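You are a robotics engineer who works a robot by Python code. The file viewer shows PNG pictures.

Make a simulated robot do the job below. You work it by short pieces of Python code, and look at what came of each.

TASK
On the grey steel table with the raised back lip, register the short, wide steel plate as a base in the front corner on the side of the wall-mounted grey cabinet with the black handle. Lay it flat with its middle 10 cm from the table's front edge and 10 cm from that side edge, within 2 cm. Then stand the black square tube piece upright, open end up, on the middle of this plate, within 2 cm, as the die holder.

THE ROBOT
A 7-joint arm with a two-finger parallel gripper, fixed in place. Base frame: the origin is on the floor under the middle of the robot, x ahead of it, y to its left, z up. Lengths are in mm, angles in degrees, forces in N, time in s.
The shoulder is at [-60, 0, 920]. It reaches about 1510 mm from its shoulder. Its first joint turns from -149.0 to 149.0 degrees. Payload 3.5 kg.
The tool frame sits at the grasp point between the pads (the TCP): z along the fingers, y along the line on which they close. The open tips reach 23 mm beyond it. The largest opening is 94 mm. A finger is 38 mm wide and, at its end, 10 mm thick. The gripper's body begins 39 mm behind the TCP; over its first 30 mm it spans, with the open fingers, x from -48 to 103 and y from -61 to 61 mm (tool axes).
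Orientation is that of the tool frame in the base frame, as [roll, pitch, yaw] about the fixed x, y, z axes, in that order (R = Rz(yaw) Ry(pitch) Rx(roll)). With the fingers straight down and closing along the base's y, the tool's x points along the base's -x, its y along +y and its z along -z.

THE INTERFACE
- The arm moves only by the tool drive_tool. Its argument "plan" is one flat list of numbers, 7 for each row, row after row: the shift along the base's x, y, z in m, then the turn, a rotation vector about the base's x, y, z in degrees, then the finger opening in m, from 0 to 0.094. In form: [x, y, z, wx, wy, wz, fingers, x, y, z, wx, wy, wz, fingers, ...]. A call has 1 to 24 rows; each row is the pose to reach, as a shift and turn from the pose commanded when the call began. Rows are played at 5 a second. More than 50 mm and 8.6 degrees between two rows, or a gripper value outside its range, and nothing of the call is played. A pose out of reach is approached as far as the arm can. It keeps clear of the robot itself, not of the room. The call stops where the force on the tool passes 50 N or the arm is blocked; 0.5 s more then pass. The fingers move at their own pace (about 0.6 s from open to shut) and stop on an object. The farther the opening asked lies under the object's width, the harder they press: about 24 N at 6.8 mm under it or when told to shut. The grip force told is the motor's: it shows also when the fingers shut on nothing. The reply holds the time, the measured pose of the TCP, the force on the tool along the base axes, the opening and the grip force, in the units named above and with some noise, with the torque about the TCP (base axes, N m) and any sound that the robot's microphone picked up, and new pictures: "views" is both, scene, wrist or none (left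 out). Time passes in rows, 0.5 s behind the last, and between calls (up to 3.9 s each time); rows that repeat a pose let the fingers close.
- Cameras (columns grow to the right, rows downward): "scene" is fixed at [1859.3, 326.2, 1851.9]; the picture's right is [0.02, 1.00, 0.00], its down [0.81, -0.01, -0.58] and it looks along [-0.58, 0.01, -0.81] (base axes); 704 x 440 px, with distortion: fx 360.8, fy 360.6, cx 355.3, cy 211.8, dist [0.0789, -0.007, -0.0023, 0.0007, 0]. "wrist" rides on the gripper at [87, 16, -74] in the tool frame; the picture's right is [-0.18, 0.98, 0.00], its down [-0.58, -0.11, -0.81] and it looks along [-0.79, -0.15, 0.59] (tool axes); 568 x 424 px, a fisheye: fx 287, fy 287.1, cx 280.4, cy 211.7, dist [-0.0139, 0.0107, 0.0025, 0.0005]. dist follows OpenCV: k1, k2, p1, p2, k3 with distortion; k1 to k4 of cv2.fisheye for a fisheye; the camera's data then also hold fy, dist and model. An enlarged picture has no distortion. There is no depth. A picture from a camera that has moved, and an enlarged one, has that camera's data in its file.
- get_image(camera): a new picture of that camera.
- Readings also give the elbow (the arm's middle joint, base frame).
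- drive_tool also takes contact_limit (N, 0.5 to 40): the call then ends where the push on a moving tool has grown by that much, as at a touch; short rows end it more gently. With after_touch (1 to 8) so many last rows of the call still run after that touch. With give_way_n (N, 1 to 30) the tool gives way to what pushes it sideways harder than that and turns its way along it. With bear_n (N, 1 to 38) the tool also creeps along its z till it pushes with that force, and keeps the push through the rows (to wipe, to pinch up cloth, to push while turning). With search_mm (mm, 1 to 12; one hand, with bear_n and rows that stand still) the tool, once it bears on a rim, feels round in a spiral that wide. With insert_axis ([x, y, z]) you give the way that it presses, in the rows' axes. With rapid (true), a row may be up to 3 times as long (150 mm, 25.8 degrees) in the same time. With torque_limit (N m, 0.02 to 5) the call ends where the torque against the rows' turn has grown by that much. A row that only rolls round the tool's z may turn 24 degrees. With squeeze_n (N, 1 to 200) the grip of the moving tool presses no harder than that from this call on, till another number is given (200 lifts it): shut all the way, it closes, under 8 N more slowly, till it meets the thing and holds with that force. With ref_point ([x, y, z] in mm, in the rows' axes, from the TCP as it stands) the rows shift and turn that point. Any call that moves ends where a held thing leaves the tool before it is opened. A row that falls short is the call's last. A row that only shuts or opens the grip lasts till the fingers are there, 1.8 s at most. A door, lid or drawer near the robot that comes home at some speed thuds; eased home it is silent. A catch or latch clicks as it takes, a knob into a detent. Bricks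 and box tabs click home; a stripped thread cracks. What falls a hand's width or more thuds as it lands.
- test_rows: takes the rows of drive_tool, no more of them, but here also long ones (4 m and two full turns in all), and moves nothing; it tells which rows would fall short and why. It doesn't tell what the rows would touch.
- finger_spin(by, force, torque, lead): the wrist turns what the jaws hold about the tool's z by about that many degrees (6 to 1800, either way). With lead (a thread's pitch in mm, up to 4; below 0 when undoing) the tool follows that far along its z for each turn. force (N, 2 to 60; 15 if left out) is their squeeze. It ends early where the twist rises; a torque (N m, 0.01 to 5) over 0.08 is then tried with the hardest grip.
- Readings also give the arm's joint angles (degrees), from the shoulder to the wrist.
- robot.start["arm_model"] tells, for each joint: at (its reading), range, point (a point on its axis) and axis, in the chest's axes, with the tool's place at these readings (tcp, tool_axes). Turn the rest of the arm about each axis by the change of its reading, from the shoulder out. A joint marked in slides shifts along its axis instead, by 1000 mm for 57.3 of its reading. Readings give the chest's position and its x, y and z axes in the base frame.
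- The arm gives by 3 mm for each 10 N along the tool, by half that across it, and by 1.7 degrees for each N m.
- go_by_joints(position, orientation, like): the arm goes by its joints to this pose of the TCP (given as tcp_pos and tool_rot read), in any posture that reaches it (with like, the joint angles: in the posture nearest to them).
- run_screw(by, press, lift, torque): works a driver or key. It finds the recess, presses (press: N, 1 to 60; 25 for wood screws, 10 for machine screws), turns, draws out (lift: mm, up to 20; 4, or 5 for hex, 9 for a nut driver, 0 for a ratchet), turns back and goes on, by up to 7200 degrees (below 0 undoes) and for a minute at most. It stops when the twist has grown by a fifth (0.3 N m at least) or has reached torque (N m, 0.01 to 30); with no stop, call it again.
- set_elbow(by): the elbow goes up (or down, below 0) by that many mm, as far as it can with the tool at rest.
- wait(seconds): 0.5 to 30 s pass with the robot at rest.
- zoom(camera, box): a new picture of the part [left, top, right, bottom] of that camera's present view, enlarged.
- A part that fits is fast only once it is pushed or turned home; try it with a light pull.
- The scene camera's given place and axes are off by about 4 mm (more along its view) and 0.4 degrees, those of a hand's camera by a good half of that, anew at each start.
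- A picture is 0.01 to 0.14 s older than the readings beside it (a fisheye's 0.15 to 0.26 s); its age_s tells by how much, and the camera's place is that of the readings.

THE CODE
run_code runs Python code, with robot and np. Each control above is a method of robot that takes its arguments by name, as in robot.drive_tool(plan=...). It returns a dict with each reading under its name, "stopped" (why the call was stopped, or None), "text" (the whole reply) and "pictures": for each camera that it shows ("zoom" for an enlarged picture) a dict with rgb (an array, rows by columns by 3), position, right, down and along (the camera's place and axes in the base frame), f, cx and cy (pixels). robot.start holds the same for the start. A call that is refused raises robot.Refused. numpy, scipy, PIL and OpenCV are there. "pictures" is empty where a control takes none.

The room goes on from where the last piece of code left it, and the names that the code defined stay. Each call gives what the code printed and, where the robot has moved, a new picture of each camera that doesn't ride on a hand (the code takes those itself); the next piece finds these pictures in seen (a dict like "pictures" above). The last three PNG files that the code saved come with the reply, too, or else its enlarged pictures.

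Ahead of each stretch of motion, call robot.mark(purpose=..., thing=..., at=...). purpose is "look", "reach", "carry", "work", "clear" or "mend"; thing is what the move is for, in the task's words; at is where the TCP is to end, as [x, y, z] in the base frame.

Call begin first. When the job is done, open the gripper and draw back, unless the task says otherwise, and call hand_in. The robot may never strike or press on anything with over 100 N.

Request:
begin()

```text
The code runs in /workdir/runs/start0.
clock: 0.0
tcp_pos: [973.4, -63.1, 1071.0]
tool_rot: [-180.0, 0.0, 179.9]
wrist_force: [0.4, 0.1, -0.7]
ft_torque: [-0.01, 0.02, 0.0]
opening: 93.9
grip_force: 0.1
joint angles: [3.5, 107.4, 14.3, 17.0, 0.0, -107.4, -3.5]
elbow: [878.3, -56.7, 1213.4]
chest position: [-59.6, 0.7, 920.1]
chest axes: [[1.0, 0.0, 0.0001], [0.0, 1.0, -0.0001], [-0.0001, 0.0001, 1.0]]
at 0 s; pictures: scene
```

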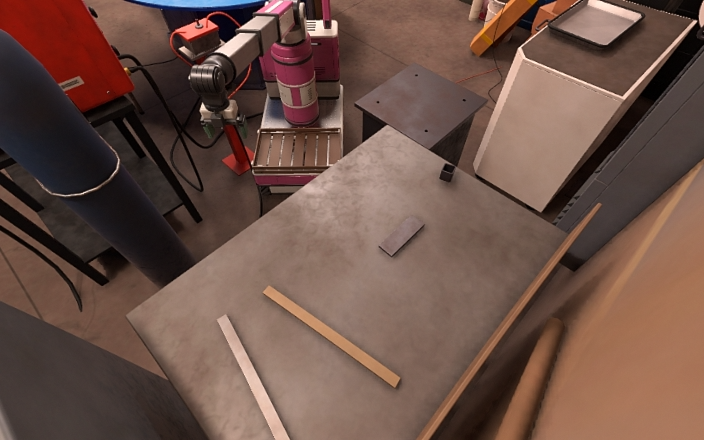

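```python
import cv2
from PIL import Image
print(robot.start.keys())
print(robot.start['arm_model'])
r=robot.get_image(camera='scene'); sc=r['pictures']['scene']
print({k:v for k,v in sc.items() if k!='rgb'})
Image.fromarray(sc['rgb']).resize((1408,880),Image.LANCZOS).save('s.png')
r=robot.get_image(camera='wrist'); w=r['pictures']['wrist']
print({k:v for k,v in w.items() if k!='rgb'})
Image.fromarray(w['rgb']).resize((1136,848),Image.LANCZOS).save('w.png')
z=robot.zoom(camera='scene',box=[340,110,500,270])['pictures']['zoom']
print({k:v for k,v in z.items() if k!='rgb'}, z['rgb'].shape)
Image.fromarray(z['rgb']).save('z.png')
```

```text
dict_keys(['stopped', 'text', 'clock', 'tcp_pos', 'tool_rot', 'wrist_force', 'ft_torque', 'opening', 'grip_force', 'joint angles', 'elbow', 'chest position', 'chest axes', 'pictures', 'arm_model'])
{'at': [3.52, 107.38, 14.31, 16.96, -0.01, -107.38, -3.52], 'range': [[-147.0, 147.0], [38.0, 138.0], [0.0, 23.0], [0.0, 23.0], [-164.0, 164.0], [-115.0, 115.0], [-172.0, 172.0]], 'point': [[0.0, -0.1, -129.1], [0.1, -0.1, 0.9], [638.1, -39.4, 201.0], [939.2, -58.0, 295.4], [939.2, -58.0, 295.4], [1034.4, -63.8, 325.2], [1034.4, -63.8, 260.2]], 'axis': [[-0.0001, 0.0001, -1.0], [-0.0615, -0.9981, -0.0001], [0.9526, -0.0587, 0.2987], [0.9526, -0.0587, 0.2987], [0.9526, -0.0587, 0.2987], [-0.0615, -0.9981, 0.0], [0.0, 0.0, -1.0]], 'slides': [False, False, True, True, False, False, False], 'tcp': [1034.4, -63.8, 153.2], 'tool_axes': [[-1.0, 0.0001, 0.0], [0.0001, 1.0, 0.0], [0.0, 0.0, -1.0]]}
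{'position': array([1859.3,  326.2, 1851.9]), 'right': array([0.0179, 0.9998, 0.    ]), 'down': array([ 0.8142, -0.0146, -0.5805]), 'along': array([-0.5804,  0.0104, -0.8143]), 'f': 360.8, 'cx': 355.3, 'cy': 211.8, 'fy': 360.6, 'dist': array([ 0.0789, -0.007 , -0.0023,  0.0007,  0.    ]), 'model': 'radial', 'age_s': 0.133}
{'position': array([ 887.4,  -47.8, 1144.7]), 'right': array([ 1.844e-01,  9.829e-01, -7.000e-04]), 'down': array([ 0.5817, -0.1086,  0.8061]), 'along': array([ 0.7922, -0.1491, -0.5918]), 'f': 287.0, 'cx': 280.4, 'cy': 211.7, 'fy': 287.1, 'dist': array([-0.0139,  0.0107,  0.0025,  0.0005]), 'model': 'fisheye', 'age_s': 0.196}
{'position': array([1859.3,  326.2, 1851.9]), 'right': array([0.0179, 0.9998, 0.    ]), 'down': array([ 0.8142, -0.0146, -0.5805]), 'along': array([-0.5804,  0.0104, -0.8143]), 'f': 1000.6, 'cx': 175.2, 'cy': 280.1, 'age_s': 0.133} (442, 704, 3)
at 0 s; pictures: s.png, w.png, z.png
```

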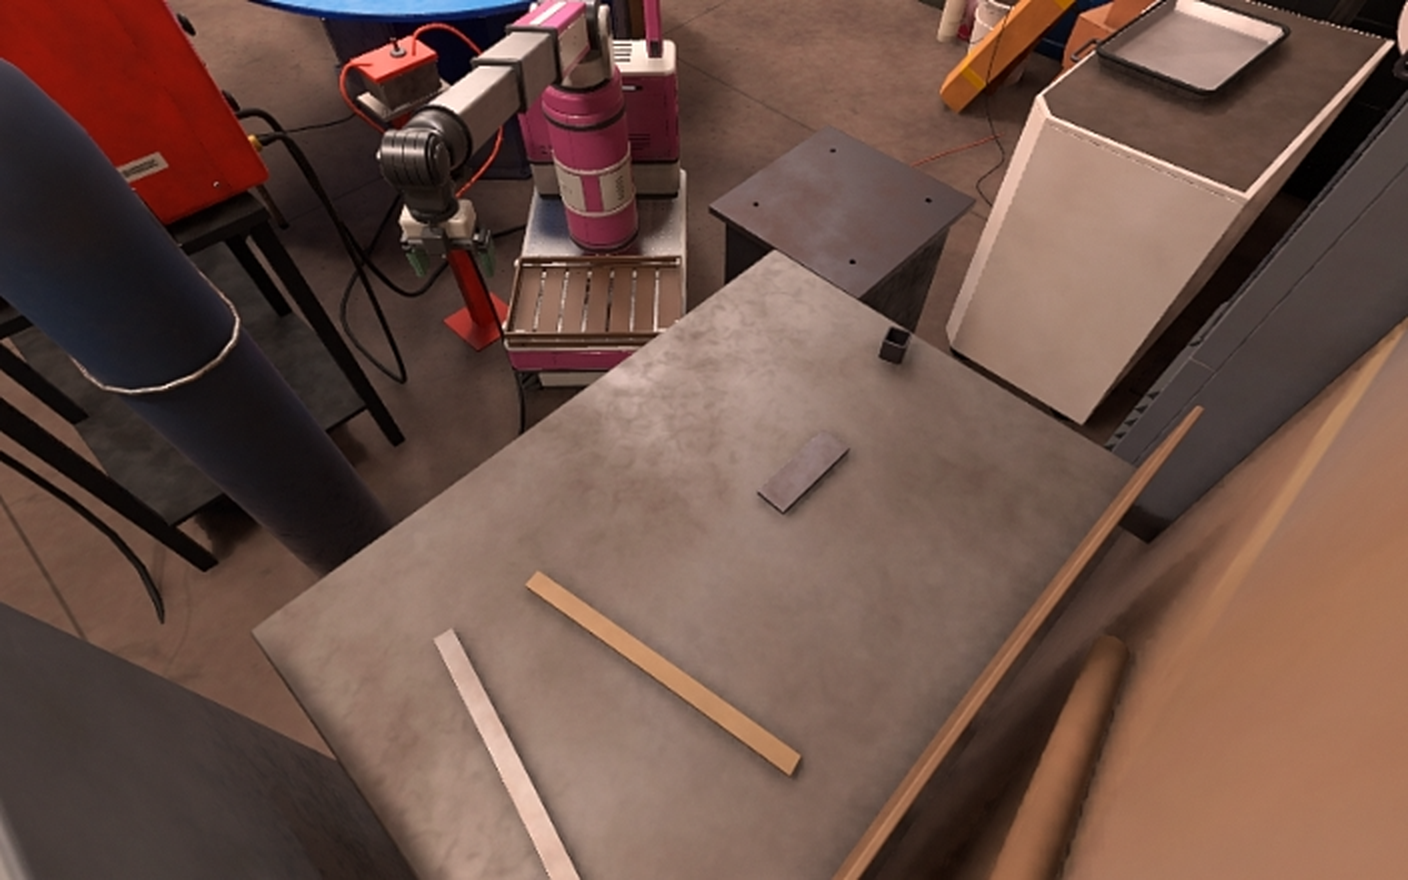

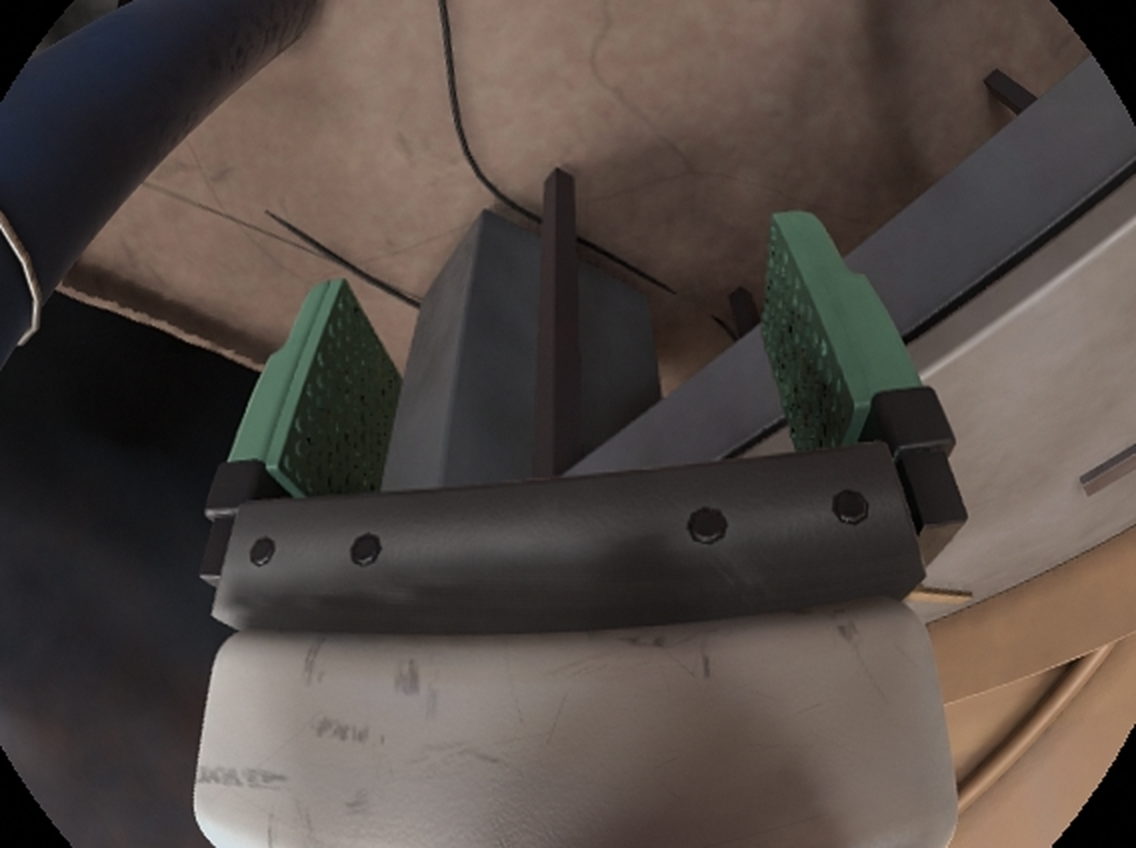

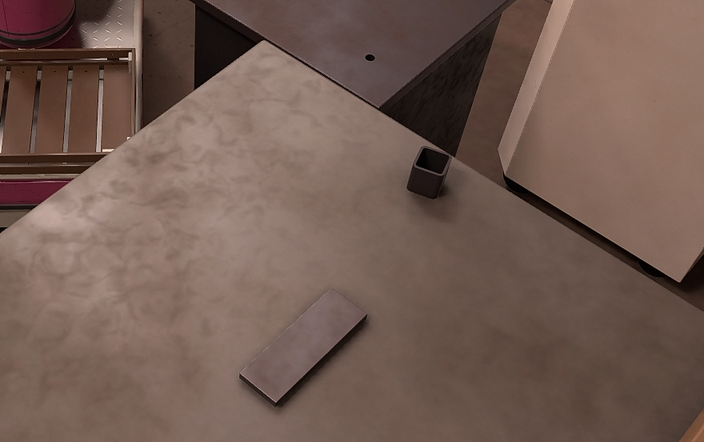

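```python
def zm(cam,box,name,gamma=1.0,scale=1.5):
    z=robot.zoom(camera=cam,box=box)['pictures']['zoom']
    im=(255*(z['rgb']/255.)**gamma).astype(np.uint8)
    I=Image.fromarray(im); I=I.resize((int(I.width*scale),int(I.height*scale)),Image.LANCZOS); I.save(name)
    return z
z1=zm('scene',[500,20,704,280],'a.png',0.55,2)
z2=zm('scene',[0,270,270,440],'b.png',0.55,2)
z3=zm('wrist',[0,60,360,424],'c.png',0.5,2)
```

```text
at 0 s; pictures: a.png, b.png, c.png
```

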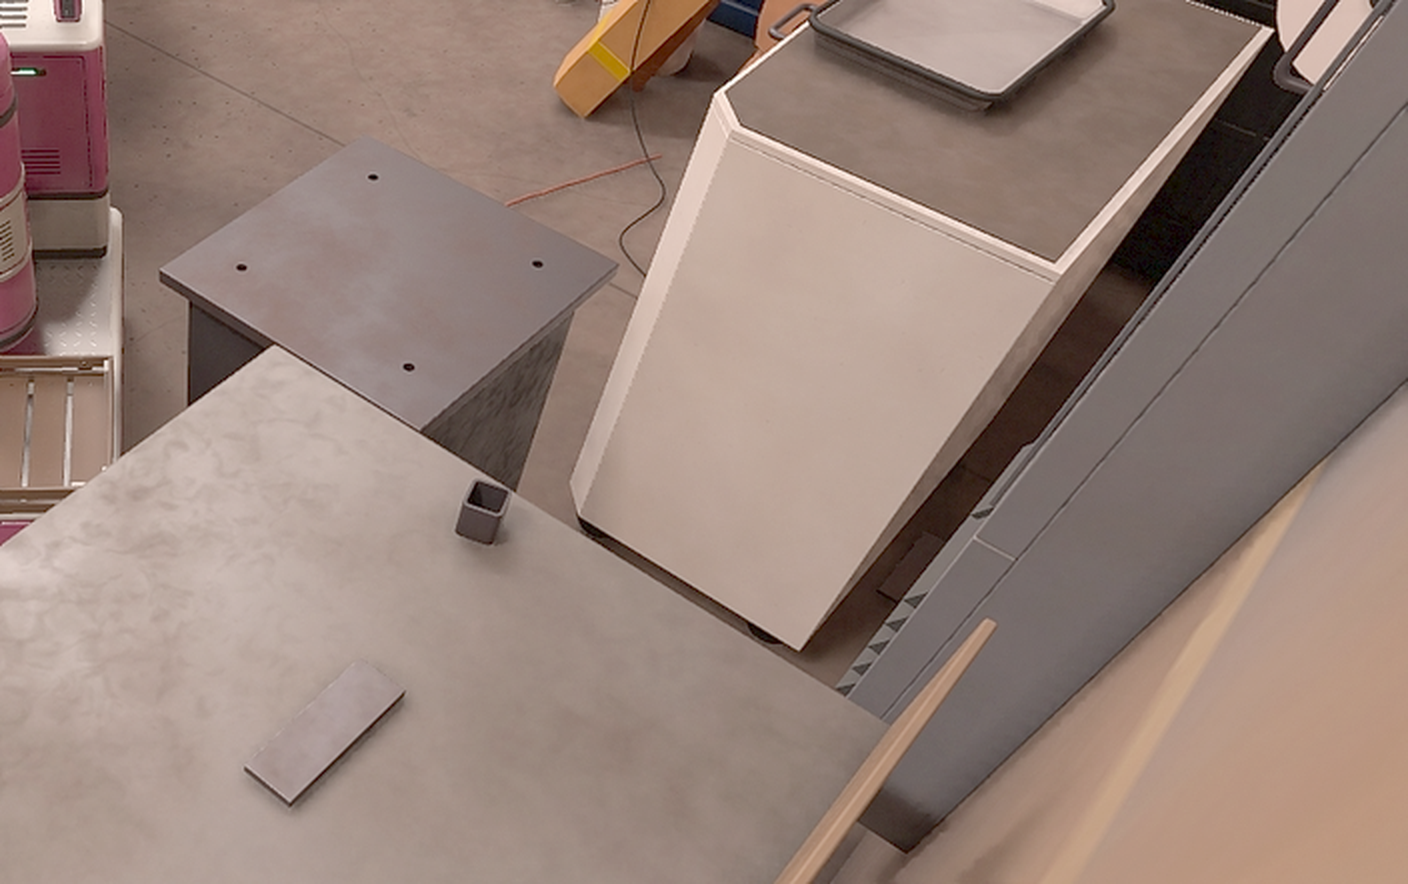

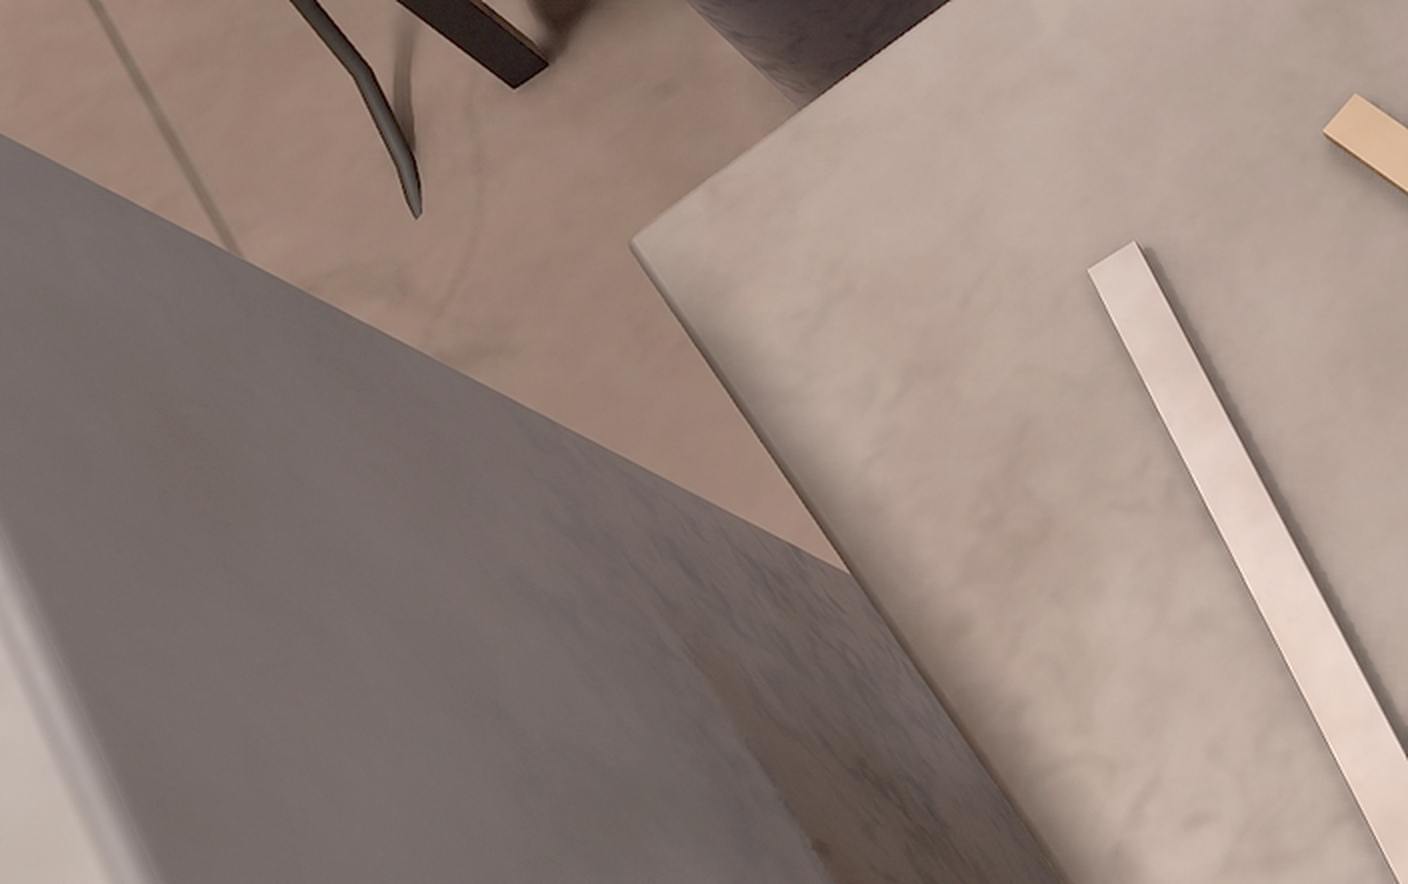

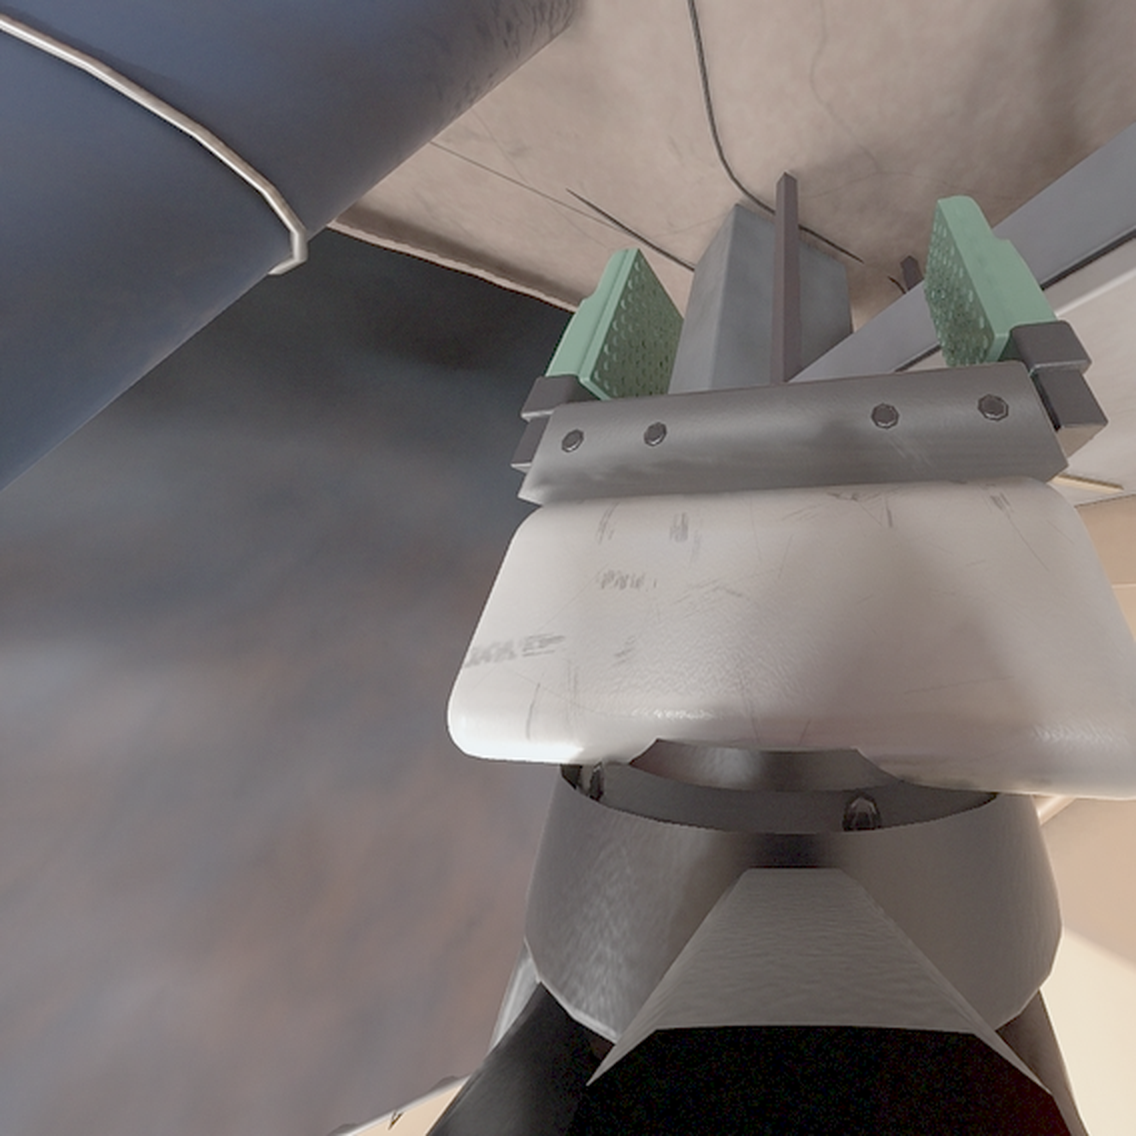

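```python
z1=zm('scene',[610,0,704,120],'a.png',0.55,2)
zs=zm('scene',[190,270,310,345],'b.png',0.8,2)
zw=zm('wrist',[440,180,568,320],'c.png',0.8,2)
for z in (zs,zw): print({k:v for k,v in z.items() if k!='rgb'}, z['rgb'].shape)
```

```text
{'position': array([1859.3,  326.2, 1851.9]), 'right': array([0.0179, 0.9998, 0.    ]), 'down': array([ 0.8142, -0.0146, -0.5805]), 'along': array([-0.5804,  0.0104, -0.8143]), 'f': 2133.4, 'cx': 965.7, 'cy': -339.8, 'age_s': 0.133} (442, 704, 3)
{'position': array([ 887.4,  -47.8, 1144.7]), 'right': array([ 1.844e-01,  9.829e-01, -7.000e-04]), 'down': array([ 0.5817, -0.1086,  0.8061]), 'along': array([ 0.7922, -0.1491, -0.5918]), 'f': 528.6, 'cx': -331.6, 'cy': 160.3, 'age_s': 0.196} (568, 568, 3)
at 0 s; pictures: a.png, b.png, c.png
```

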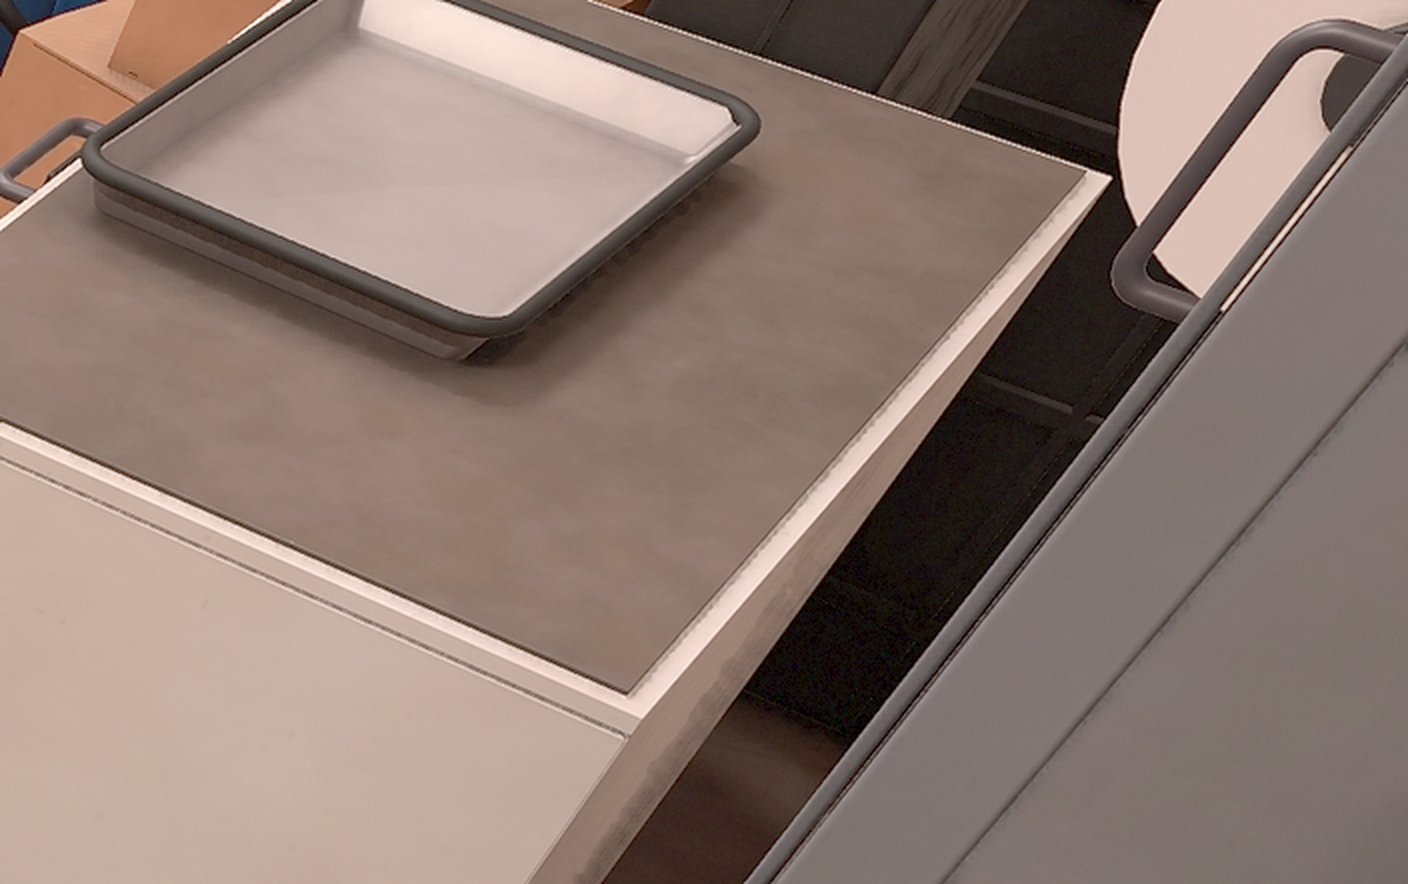

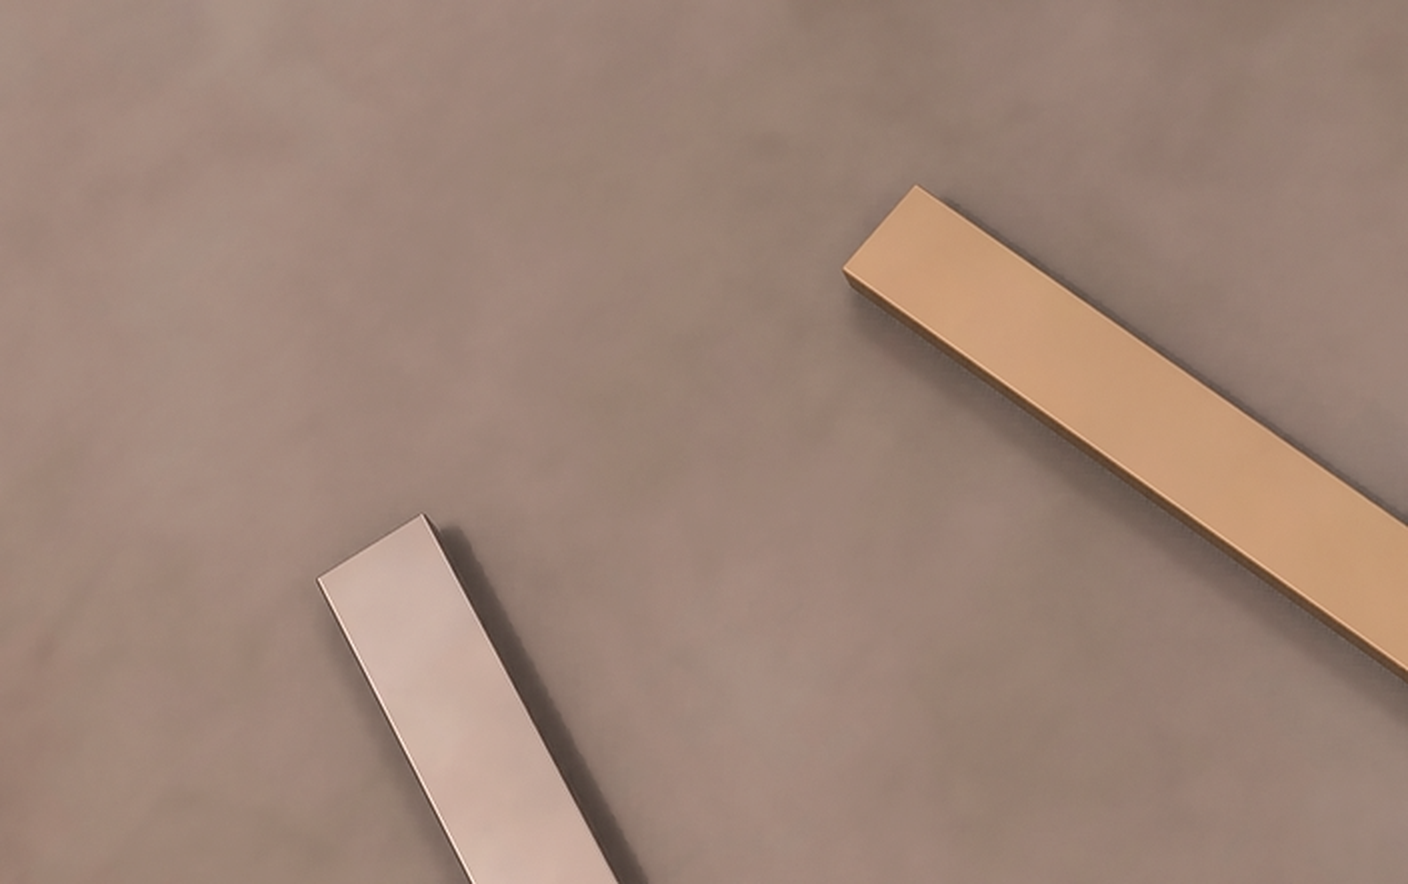

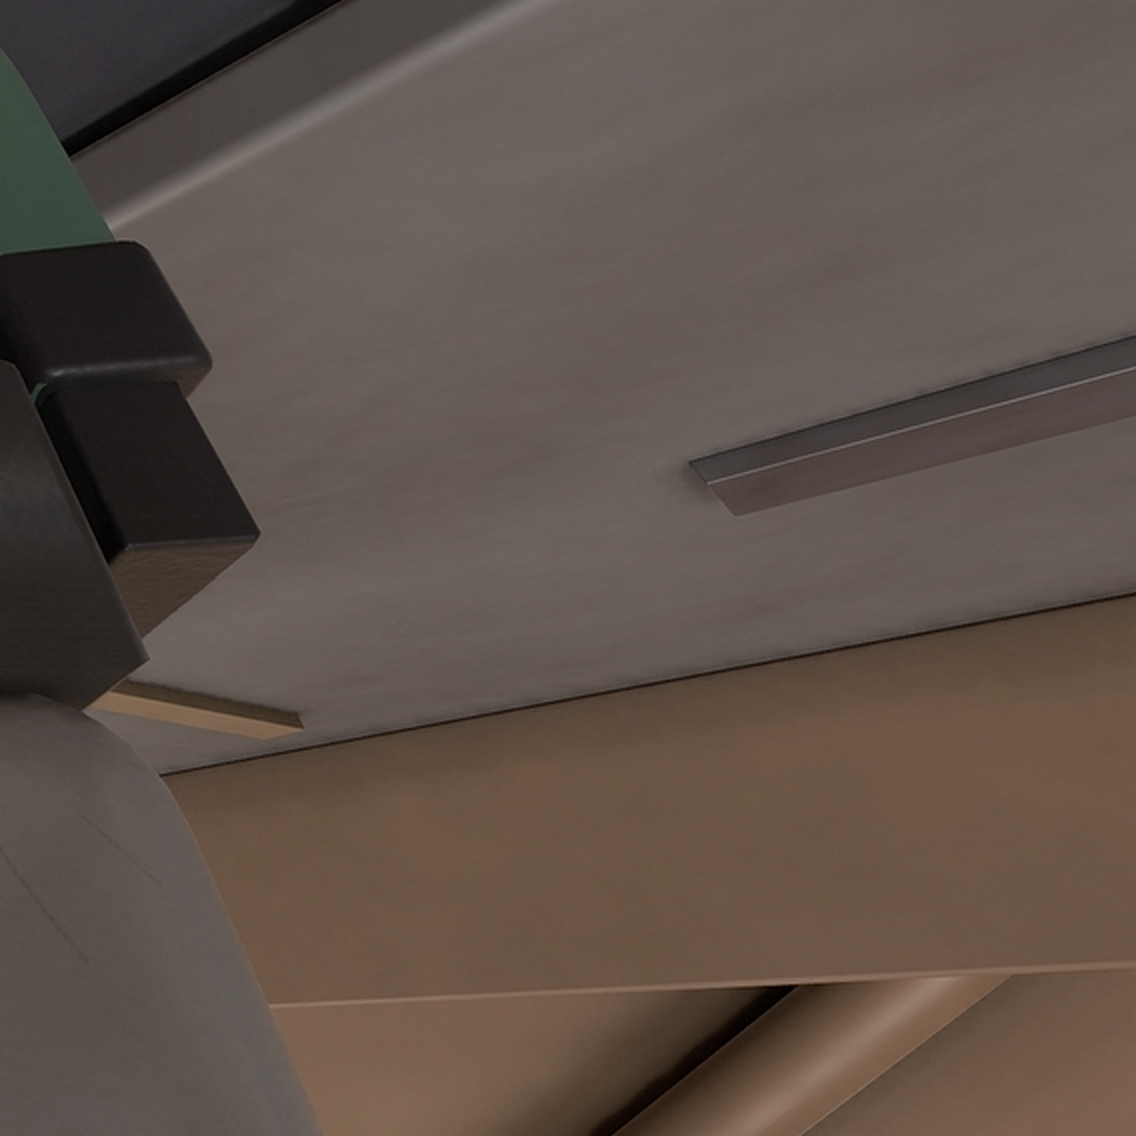

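```python
zp=zm('scene',[360,208,445,262],'a.png',0.8,2)
zt=zm('scene',[420,155,475,190],'b.png',0.6,2)
zc=zm('scene',[330,115,460,195],'c.png',0.8,2)
for z in (zp,zt,zc): print({k:v for k,v in z.items() if k in('f','cx','cy')}, z['rgb'].shape)
```

```text
{'f': 2952.2, 'cx': -32.4, 'cy': 31.0} (442, 704, 3)
{'f': 4558.2, 'cx': -803.2, 'cy': 713.4} (442, 704, 3)
{'f': 1967.0, 'cx': 137.5, 'cy': 527.9} (442, 704, 3)
at 0 s; pictures: a.png, b.png, c.png
```

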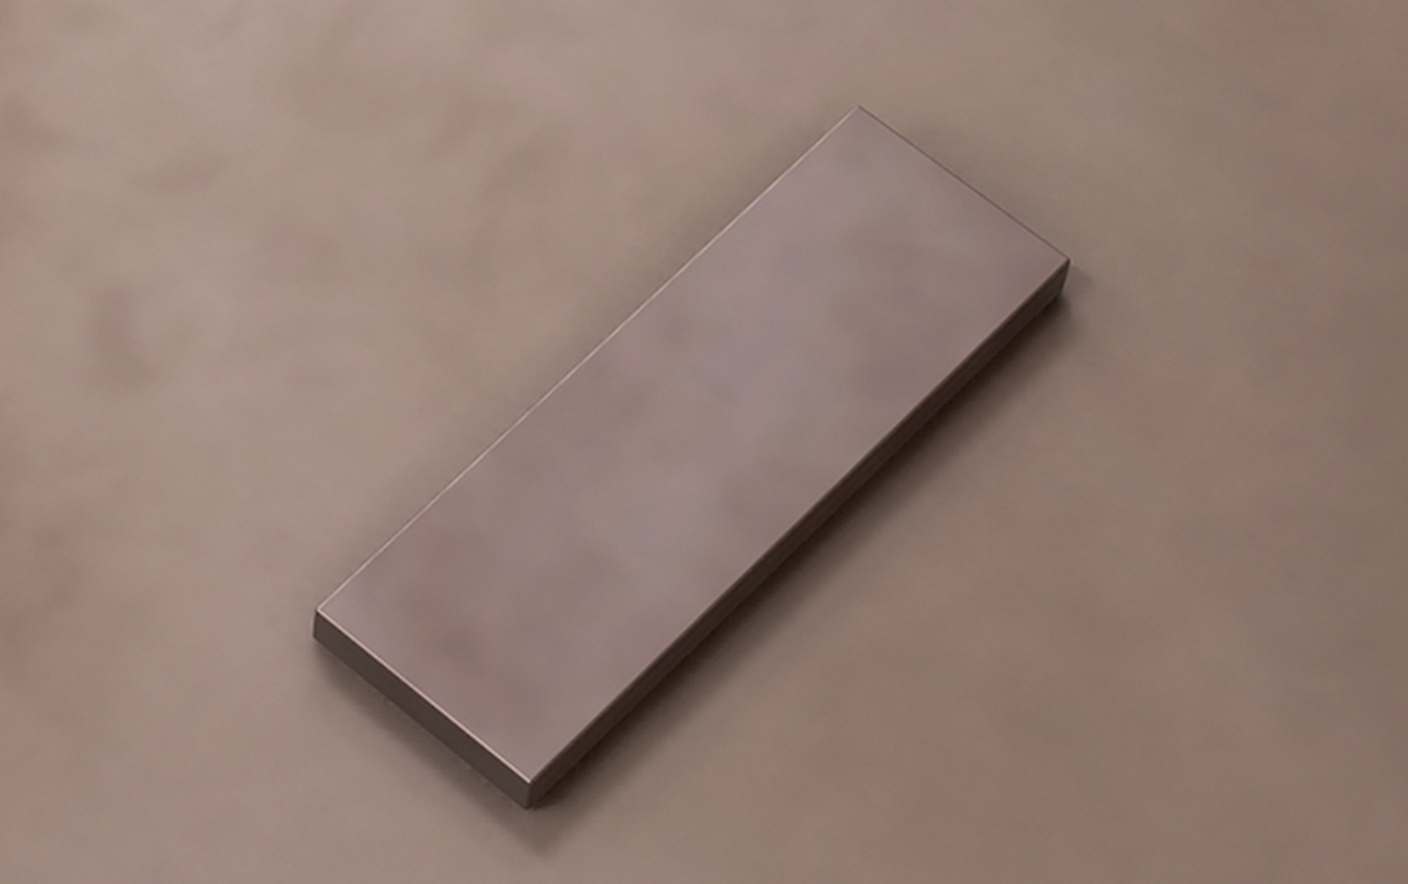

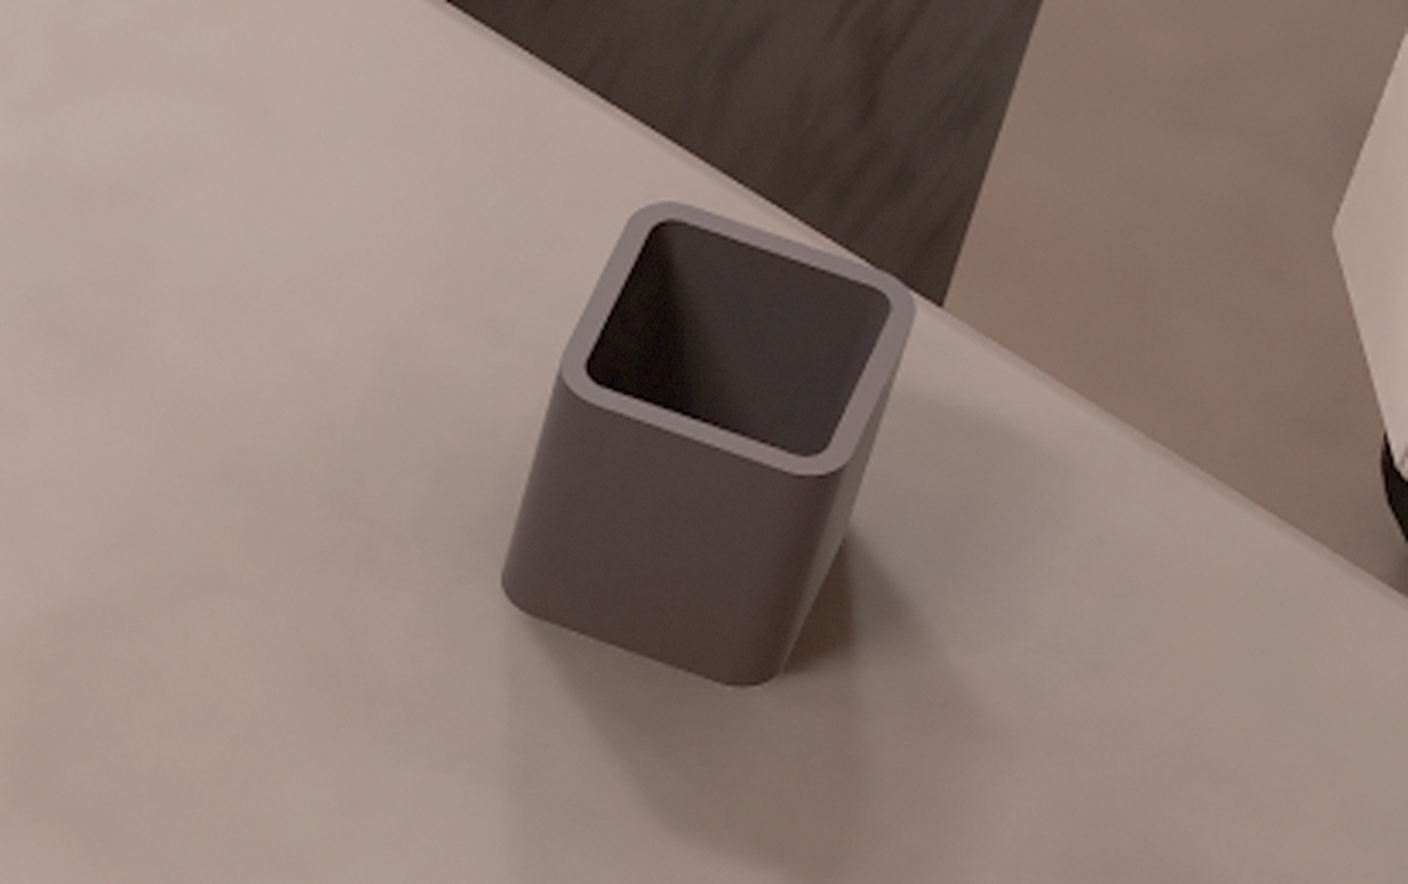

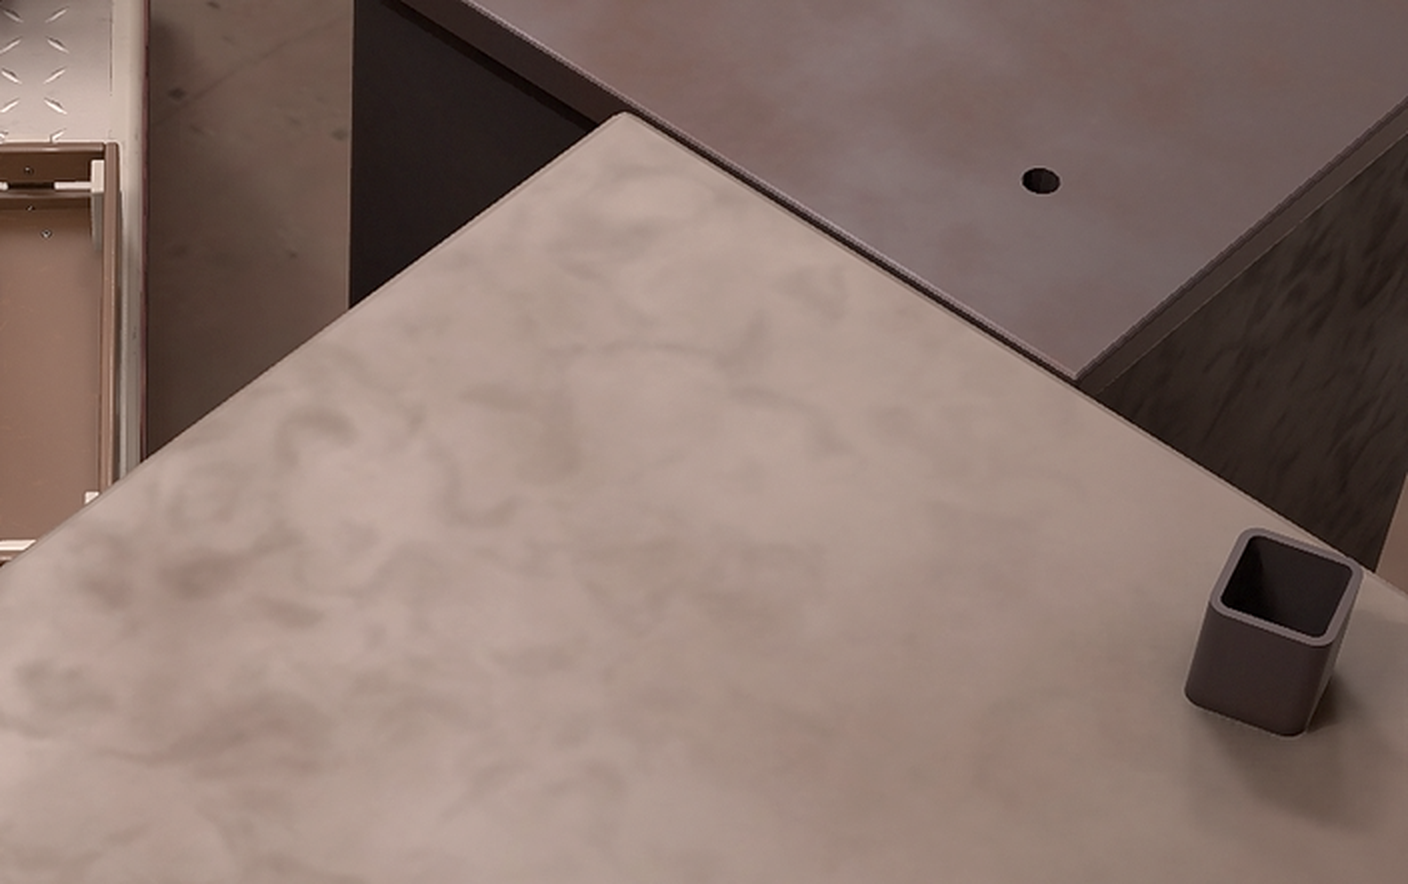

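```python
np.set_printoptions(precision=1,suppress=True)
def ray(c,u,v,s=1):
    u=(u+.5)/s-.5; v=(v+.5)/s-.5
    K=np.array([[c['f'],0,c['cx']],[0,c.get('fy',c['f']),c['cy']],[0,0,1.]])
    p=np.array([[[u,v]]],float)
    if c.get('model')=='fisheye': x,y=cv2.fisheye.undistortPoints(p,K,np.array(c['dist'],float))[0,0]
    elif c.get('model')=='radial': x,y=cv2.undistortPoints(p,K,np.array(c['dist'],float))[0,0]
    else: x,y=(u-c['cx'])/c['f'],(v-c['cy'])/c['f']
    d=x*c['right']+y*c['down']+c['along']
    return np.array(c['position'],float),d/np.linalg.norm(d)
def onz(r,z): return r[0]+r[1]*(z-r[0][2])/r[1][2]
def tri(*rs):
    A=sum(np.eye(3)-np.outer(d,d) for o,d in rs); b=sum((np.eye(3)-np.outer(d,d))@o for o,d in rs)
    p=np.linalg.solve(A,b); return p,[round(float(np.linalg.norm(np.cross(p-o,d))),1) for o,d in rs]
print(tri(ray(zp,317,609,2),ray(zw,707,484,2)))
print(tri(ray(zp,530,783,2),ray(zw,735,516,2)))
print(tri(ray(zp,313,637,2),ray(zw,689,462,2)))
print(tri(ray(sc,801,757,2),ray(zw,303,728,2)),tri(ray(sc,791,776,2),ray(zw,278,738,2)))
```

```text
(array([1340.1,  401.2,  955.7]), [1.3, 1.3])
(array([1374.9,  435.9,  955.5]), [1.3, 1.3])
(array([1340. ,  401.2,  946.2]), [1.1, 1.1])
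(array([1687. ,  430.5,  954.3]), [0.9, 0.9]) (array([1704.6,  420.2,  955.3]), [2.3, 2.3])
at 0 s; pictures: none, as the robot has not moved
```

```python
ZT=946
P=np.array([onz(ray(zp,*p,2),ZT+9.6) for p in [(317,609),(530,783),(1070,260),(858,105)]]);print(P,P.mean(0),[np.linalg.norm(P[i]-P[(i+1)%4]) for i in range(4)])
d=(P[2]-P[1]+P[3]-P[0]);print('long dir',np.degrees(np.arctan2(d[1],d[0])))
C=onz(ray(zc,625,110,2),ZT);F=onz(ray(zc,0,566,2),ZT);S=onz(ray(zc,1407,594,2),ZT)
F2=onz(ray(sc,251,632,2),ZT);S2=onz(ray(sc,1134,466,2),ZT)
print(C,F,S,F2,S2)
for q in (F,F2,S,S2): print(np.degrees(np.arctan2(*(q-C)[1::-1])),np.linalg.norm(q-C))
ef=(F2-C)/np.linalg.norm(F2-C);es=(S2-C)/np.linalg.norm(S2-C)
G=C+100*ef+100*es;print('goal',G)
# tube
b1=onz(ray(zt,540,616,2),ZT);b2=onz(ray(zt,725,683,2),ZT);print(b1,b2)
for h in (35,40,45,50):
    T=np.array([onz(ray(zt,*p,2),ZT+h) for p in [(642,190),(925,284),(836,488),(551,387)]]);print(h,T.mean(0),[round(np.linalg.norm(T[i]-T[(i+1)%4]),1) for i in range(4)],T[3],T[2])
```

```text
[[1339.   402.2  955.6]
 [1374.   436.8  955.6]
 [1268.3  543.3  955.6]
 [1233.2  508.5  955.6]] [1303.6  472.7  955.6] [np.float64(49.232368820464124), np.float64(150.06340876862123), np.float64(49.47127066121477), np.float64(149.9751761812117)]
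long dir 134.826373503756
[819.1 464.1 946. ] [1025.2  255.6  946. ] [1044.6  690.1  946. ] [1522.4 -240.7  946. ] [1299.8  946.7  946. ]
-45.335029164411594 293.17529643355596
-45.0634865823488 995.6519716355641
45.0516150962516 319.2199381837202
45.10888814356228 681.119842383987
goal [960.3 464.2 946. ]
[1088.8  619.6  946. ] [1100.6  641.9  946. ]
35 [1072.1  641.   981. ] [np.float64(37.9), np.float64(38.7), np.float64(37.8), np.float64(38.0)] [1080.4  615.6  981. ] [1098.   649.1  981. ]
40 [1076.6  639.2  986. ] [np.float64(37.7), np.float64(38.5), np.float64(37.6), np.float64(37.8)] [1084.8  614.   986. ] [1102.4  647.2  986. ]
45 [1081.1  637.4  991. ] [np.float64(37.4), np.float64(38.3), np.float64(37.4), np.float64(37.6)] [1089.3  612.3  991. ] [1106.8  645.4  991. ]
50 [1085.7  635.6  996. ] [np.float64(37.2), np.float64(38.0), np.float64(37.2), np.float64(37.3)] [1093.8  610.7  996. ] [1111.2  643.5  996. ]
at 0 s; pictures: none, as the robot has not moved
```

```python
from scipy.spatial.transform import Rotation as Rot, Slerp
p0=np.array(robot.start['tcp_pos'])
for tgt in ([1303.6,472.7,971],[1262,514,971],[1200,400,971]):
    d=(np.array(tgt)-p0)/1000
    print(tgt,robot.test_rows(plan=[*d,0,0,135,0.094])['text'])
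za=zm('wrist',[90,110,230,270],'a.png',0.7,2)
zb=zm('wrist',[350,90,490,250],'b.png',0.7,2)
zg=zm('scene',[170,55,280,150],'c.png',0.7,2)
```

```text
[1303.6, 472.7, 971] would fall short: row 1 (row 1: joint 3, 4 at its end (1 is at the shoulder); short by 153.0 mm and 32.0 degrees; no clear posture reaches the last pose from here)
[1262, 514, 971] would fall short: row 1 (row 1: joint 3, 4 at its end (1 is at the shoulder); short by 121.0 mm and 25.0 degrees; no clear posture reaches the last pose from here)
[1200, 400, 971] every row is in reach
at 0 s; pictures: scene, a.png, b.png, c.png
```

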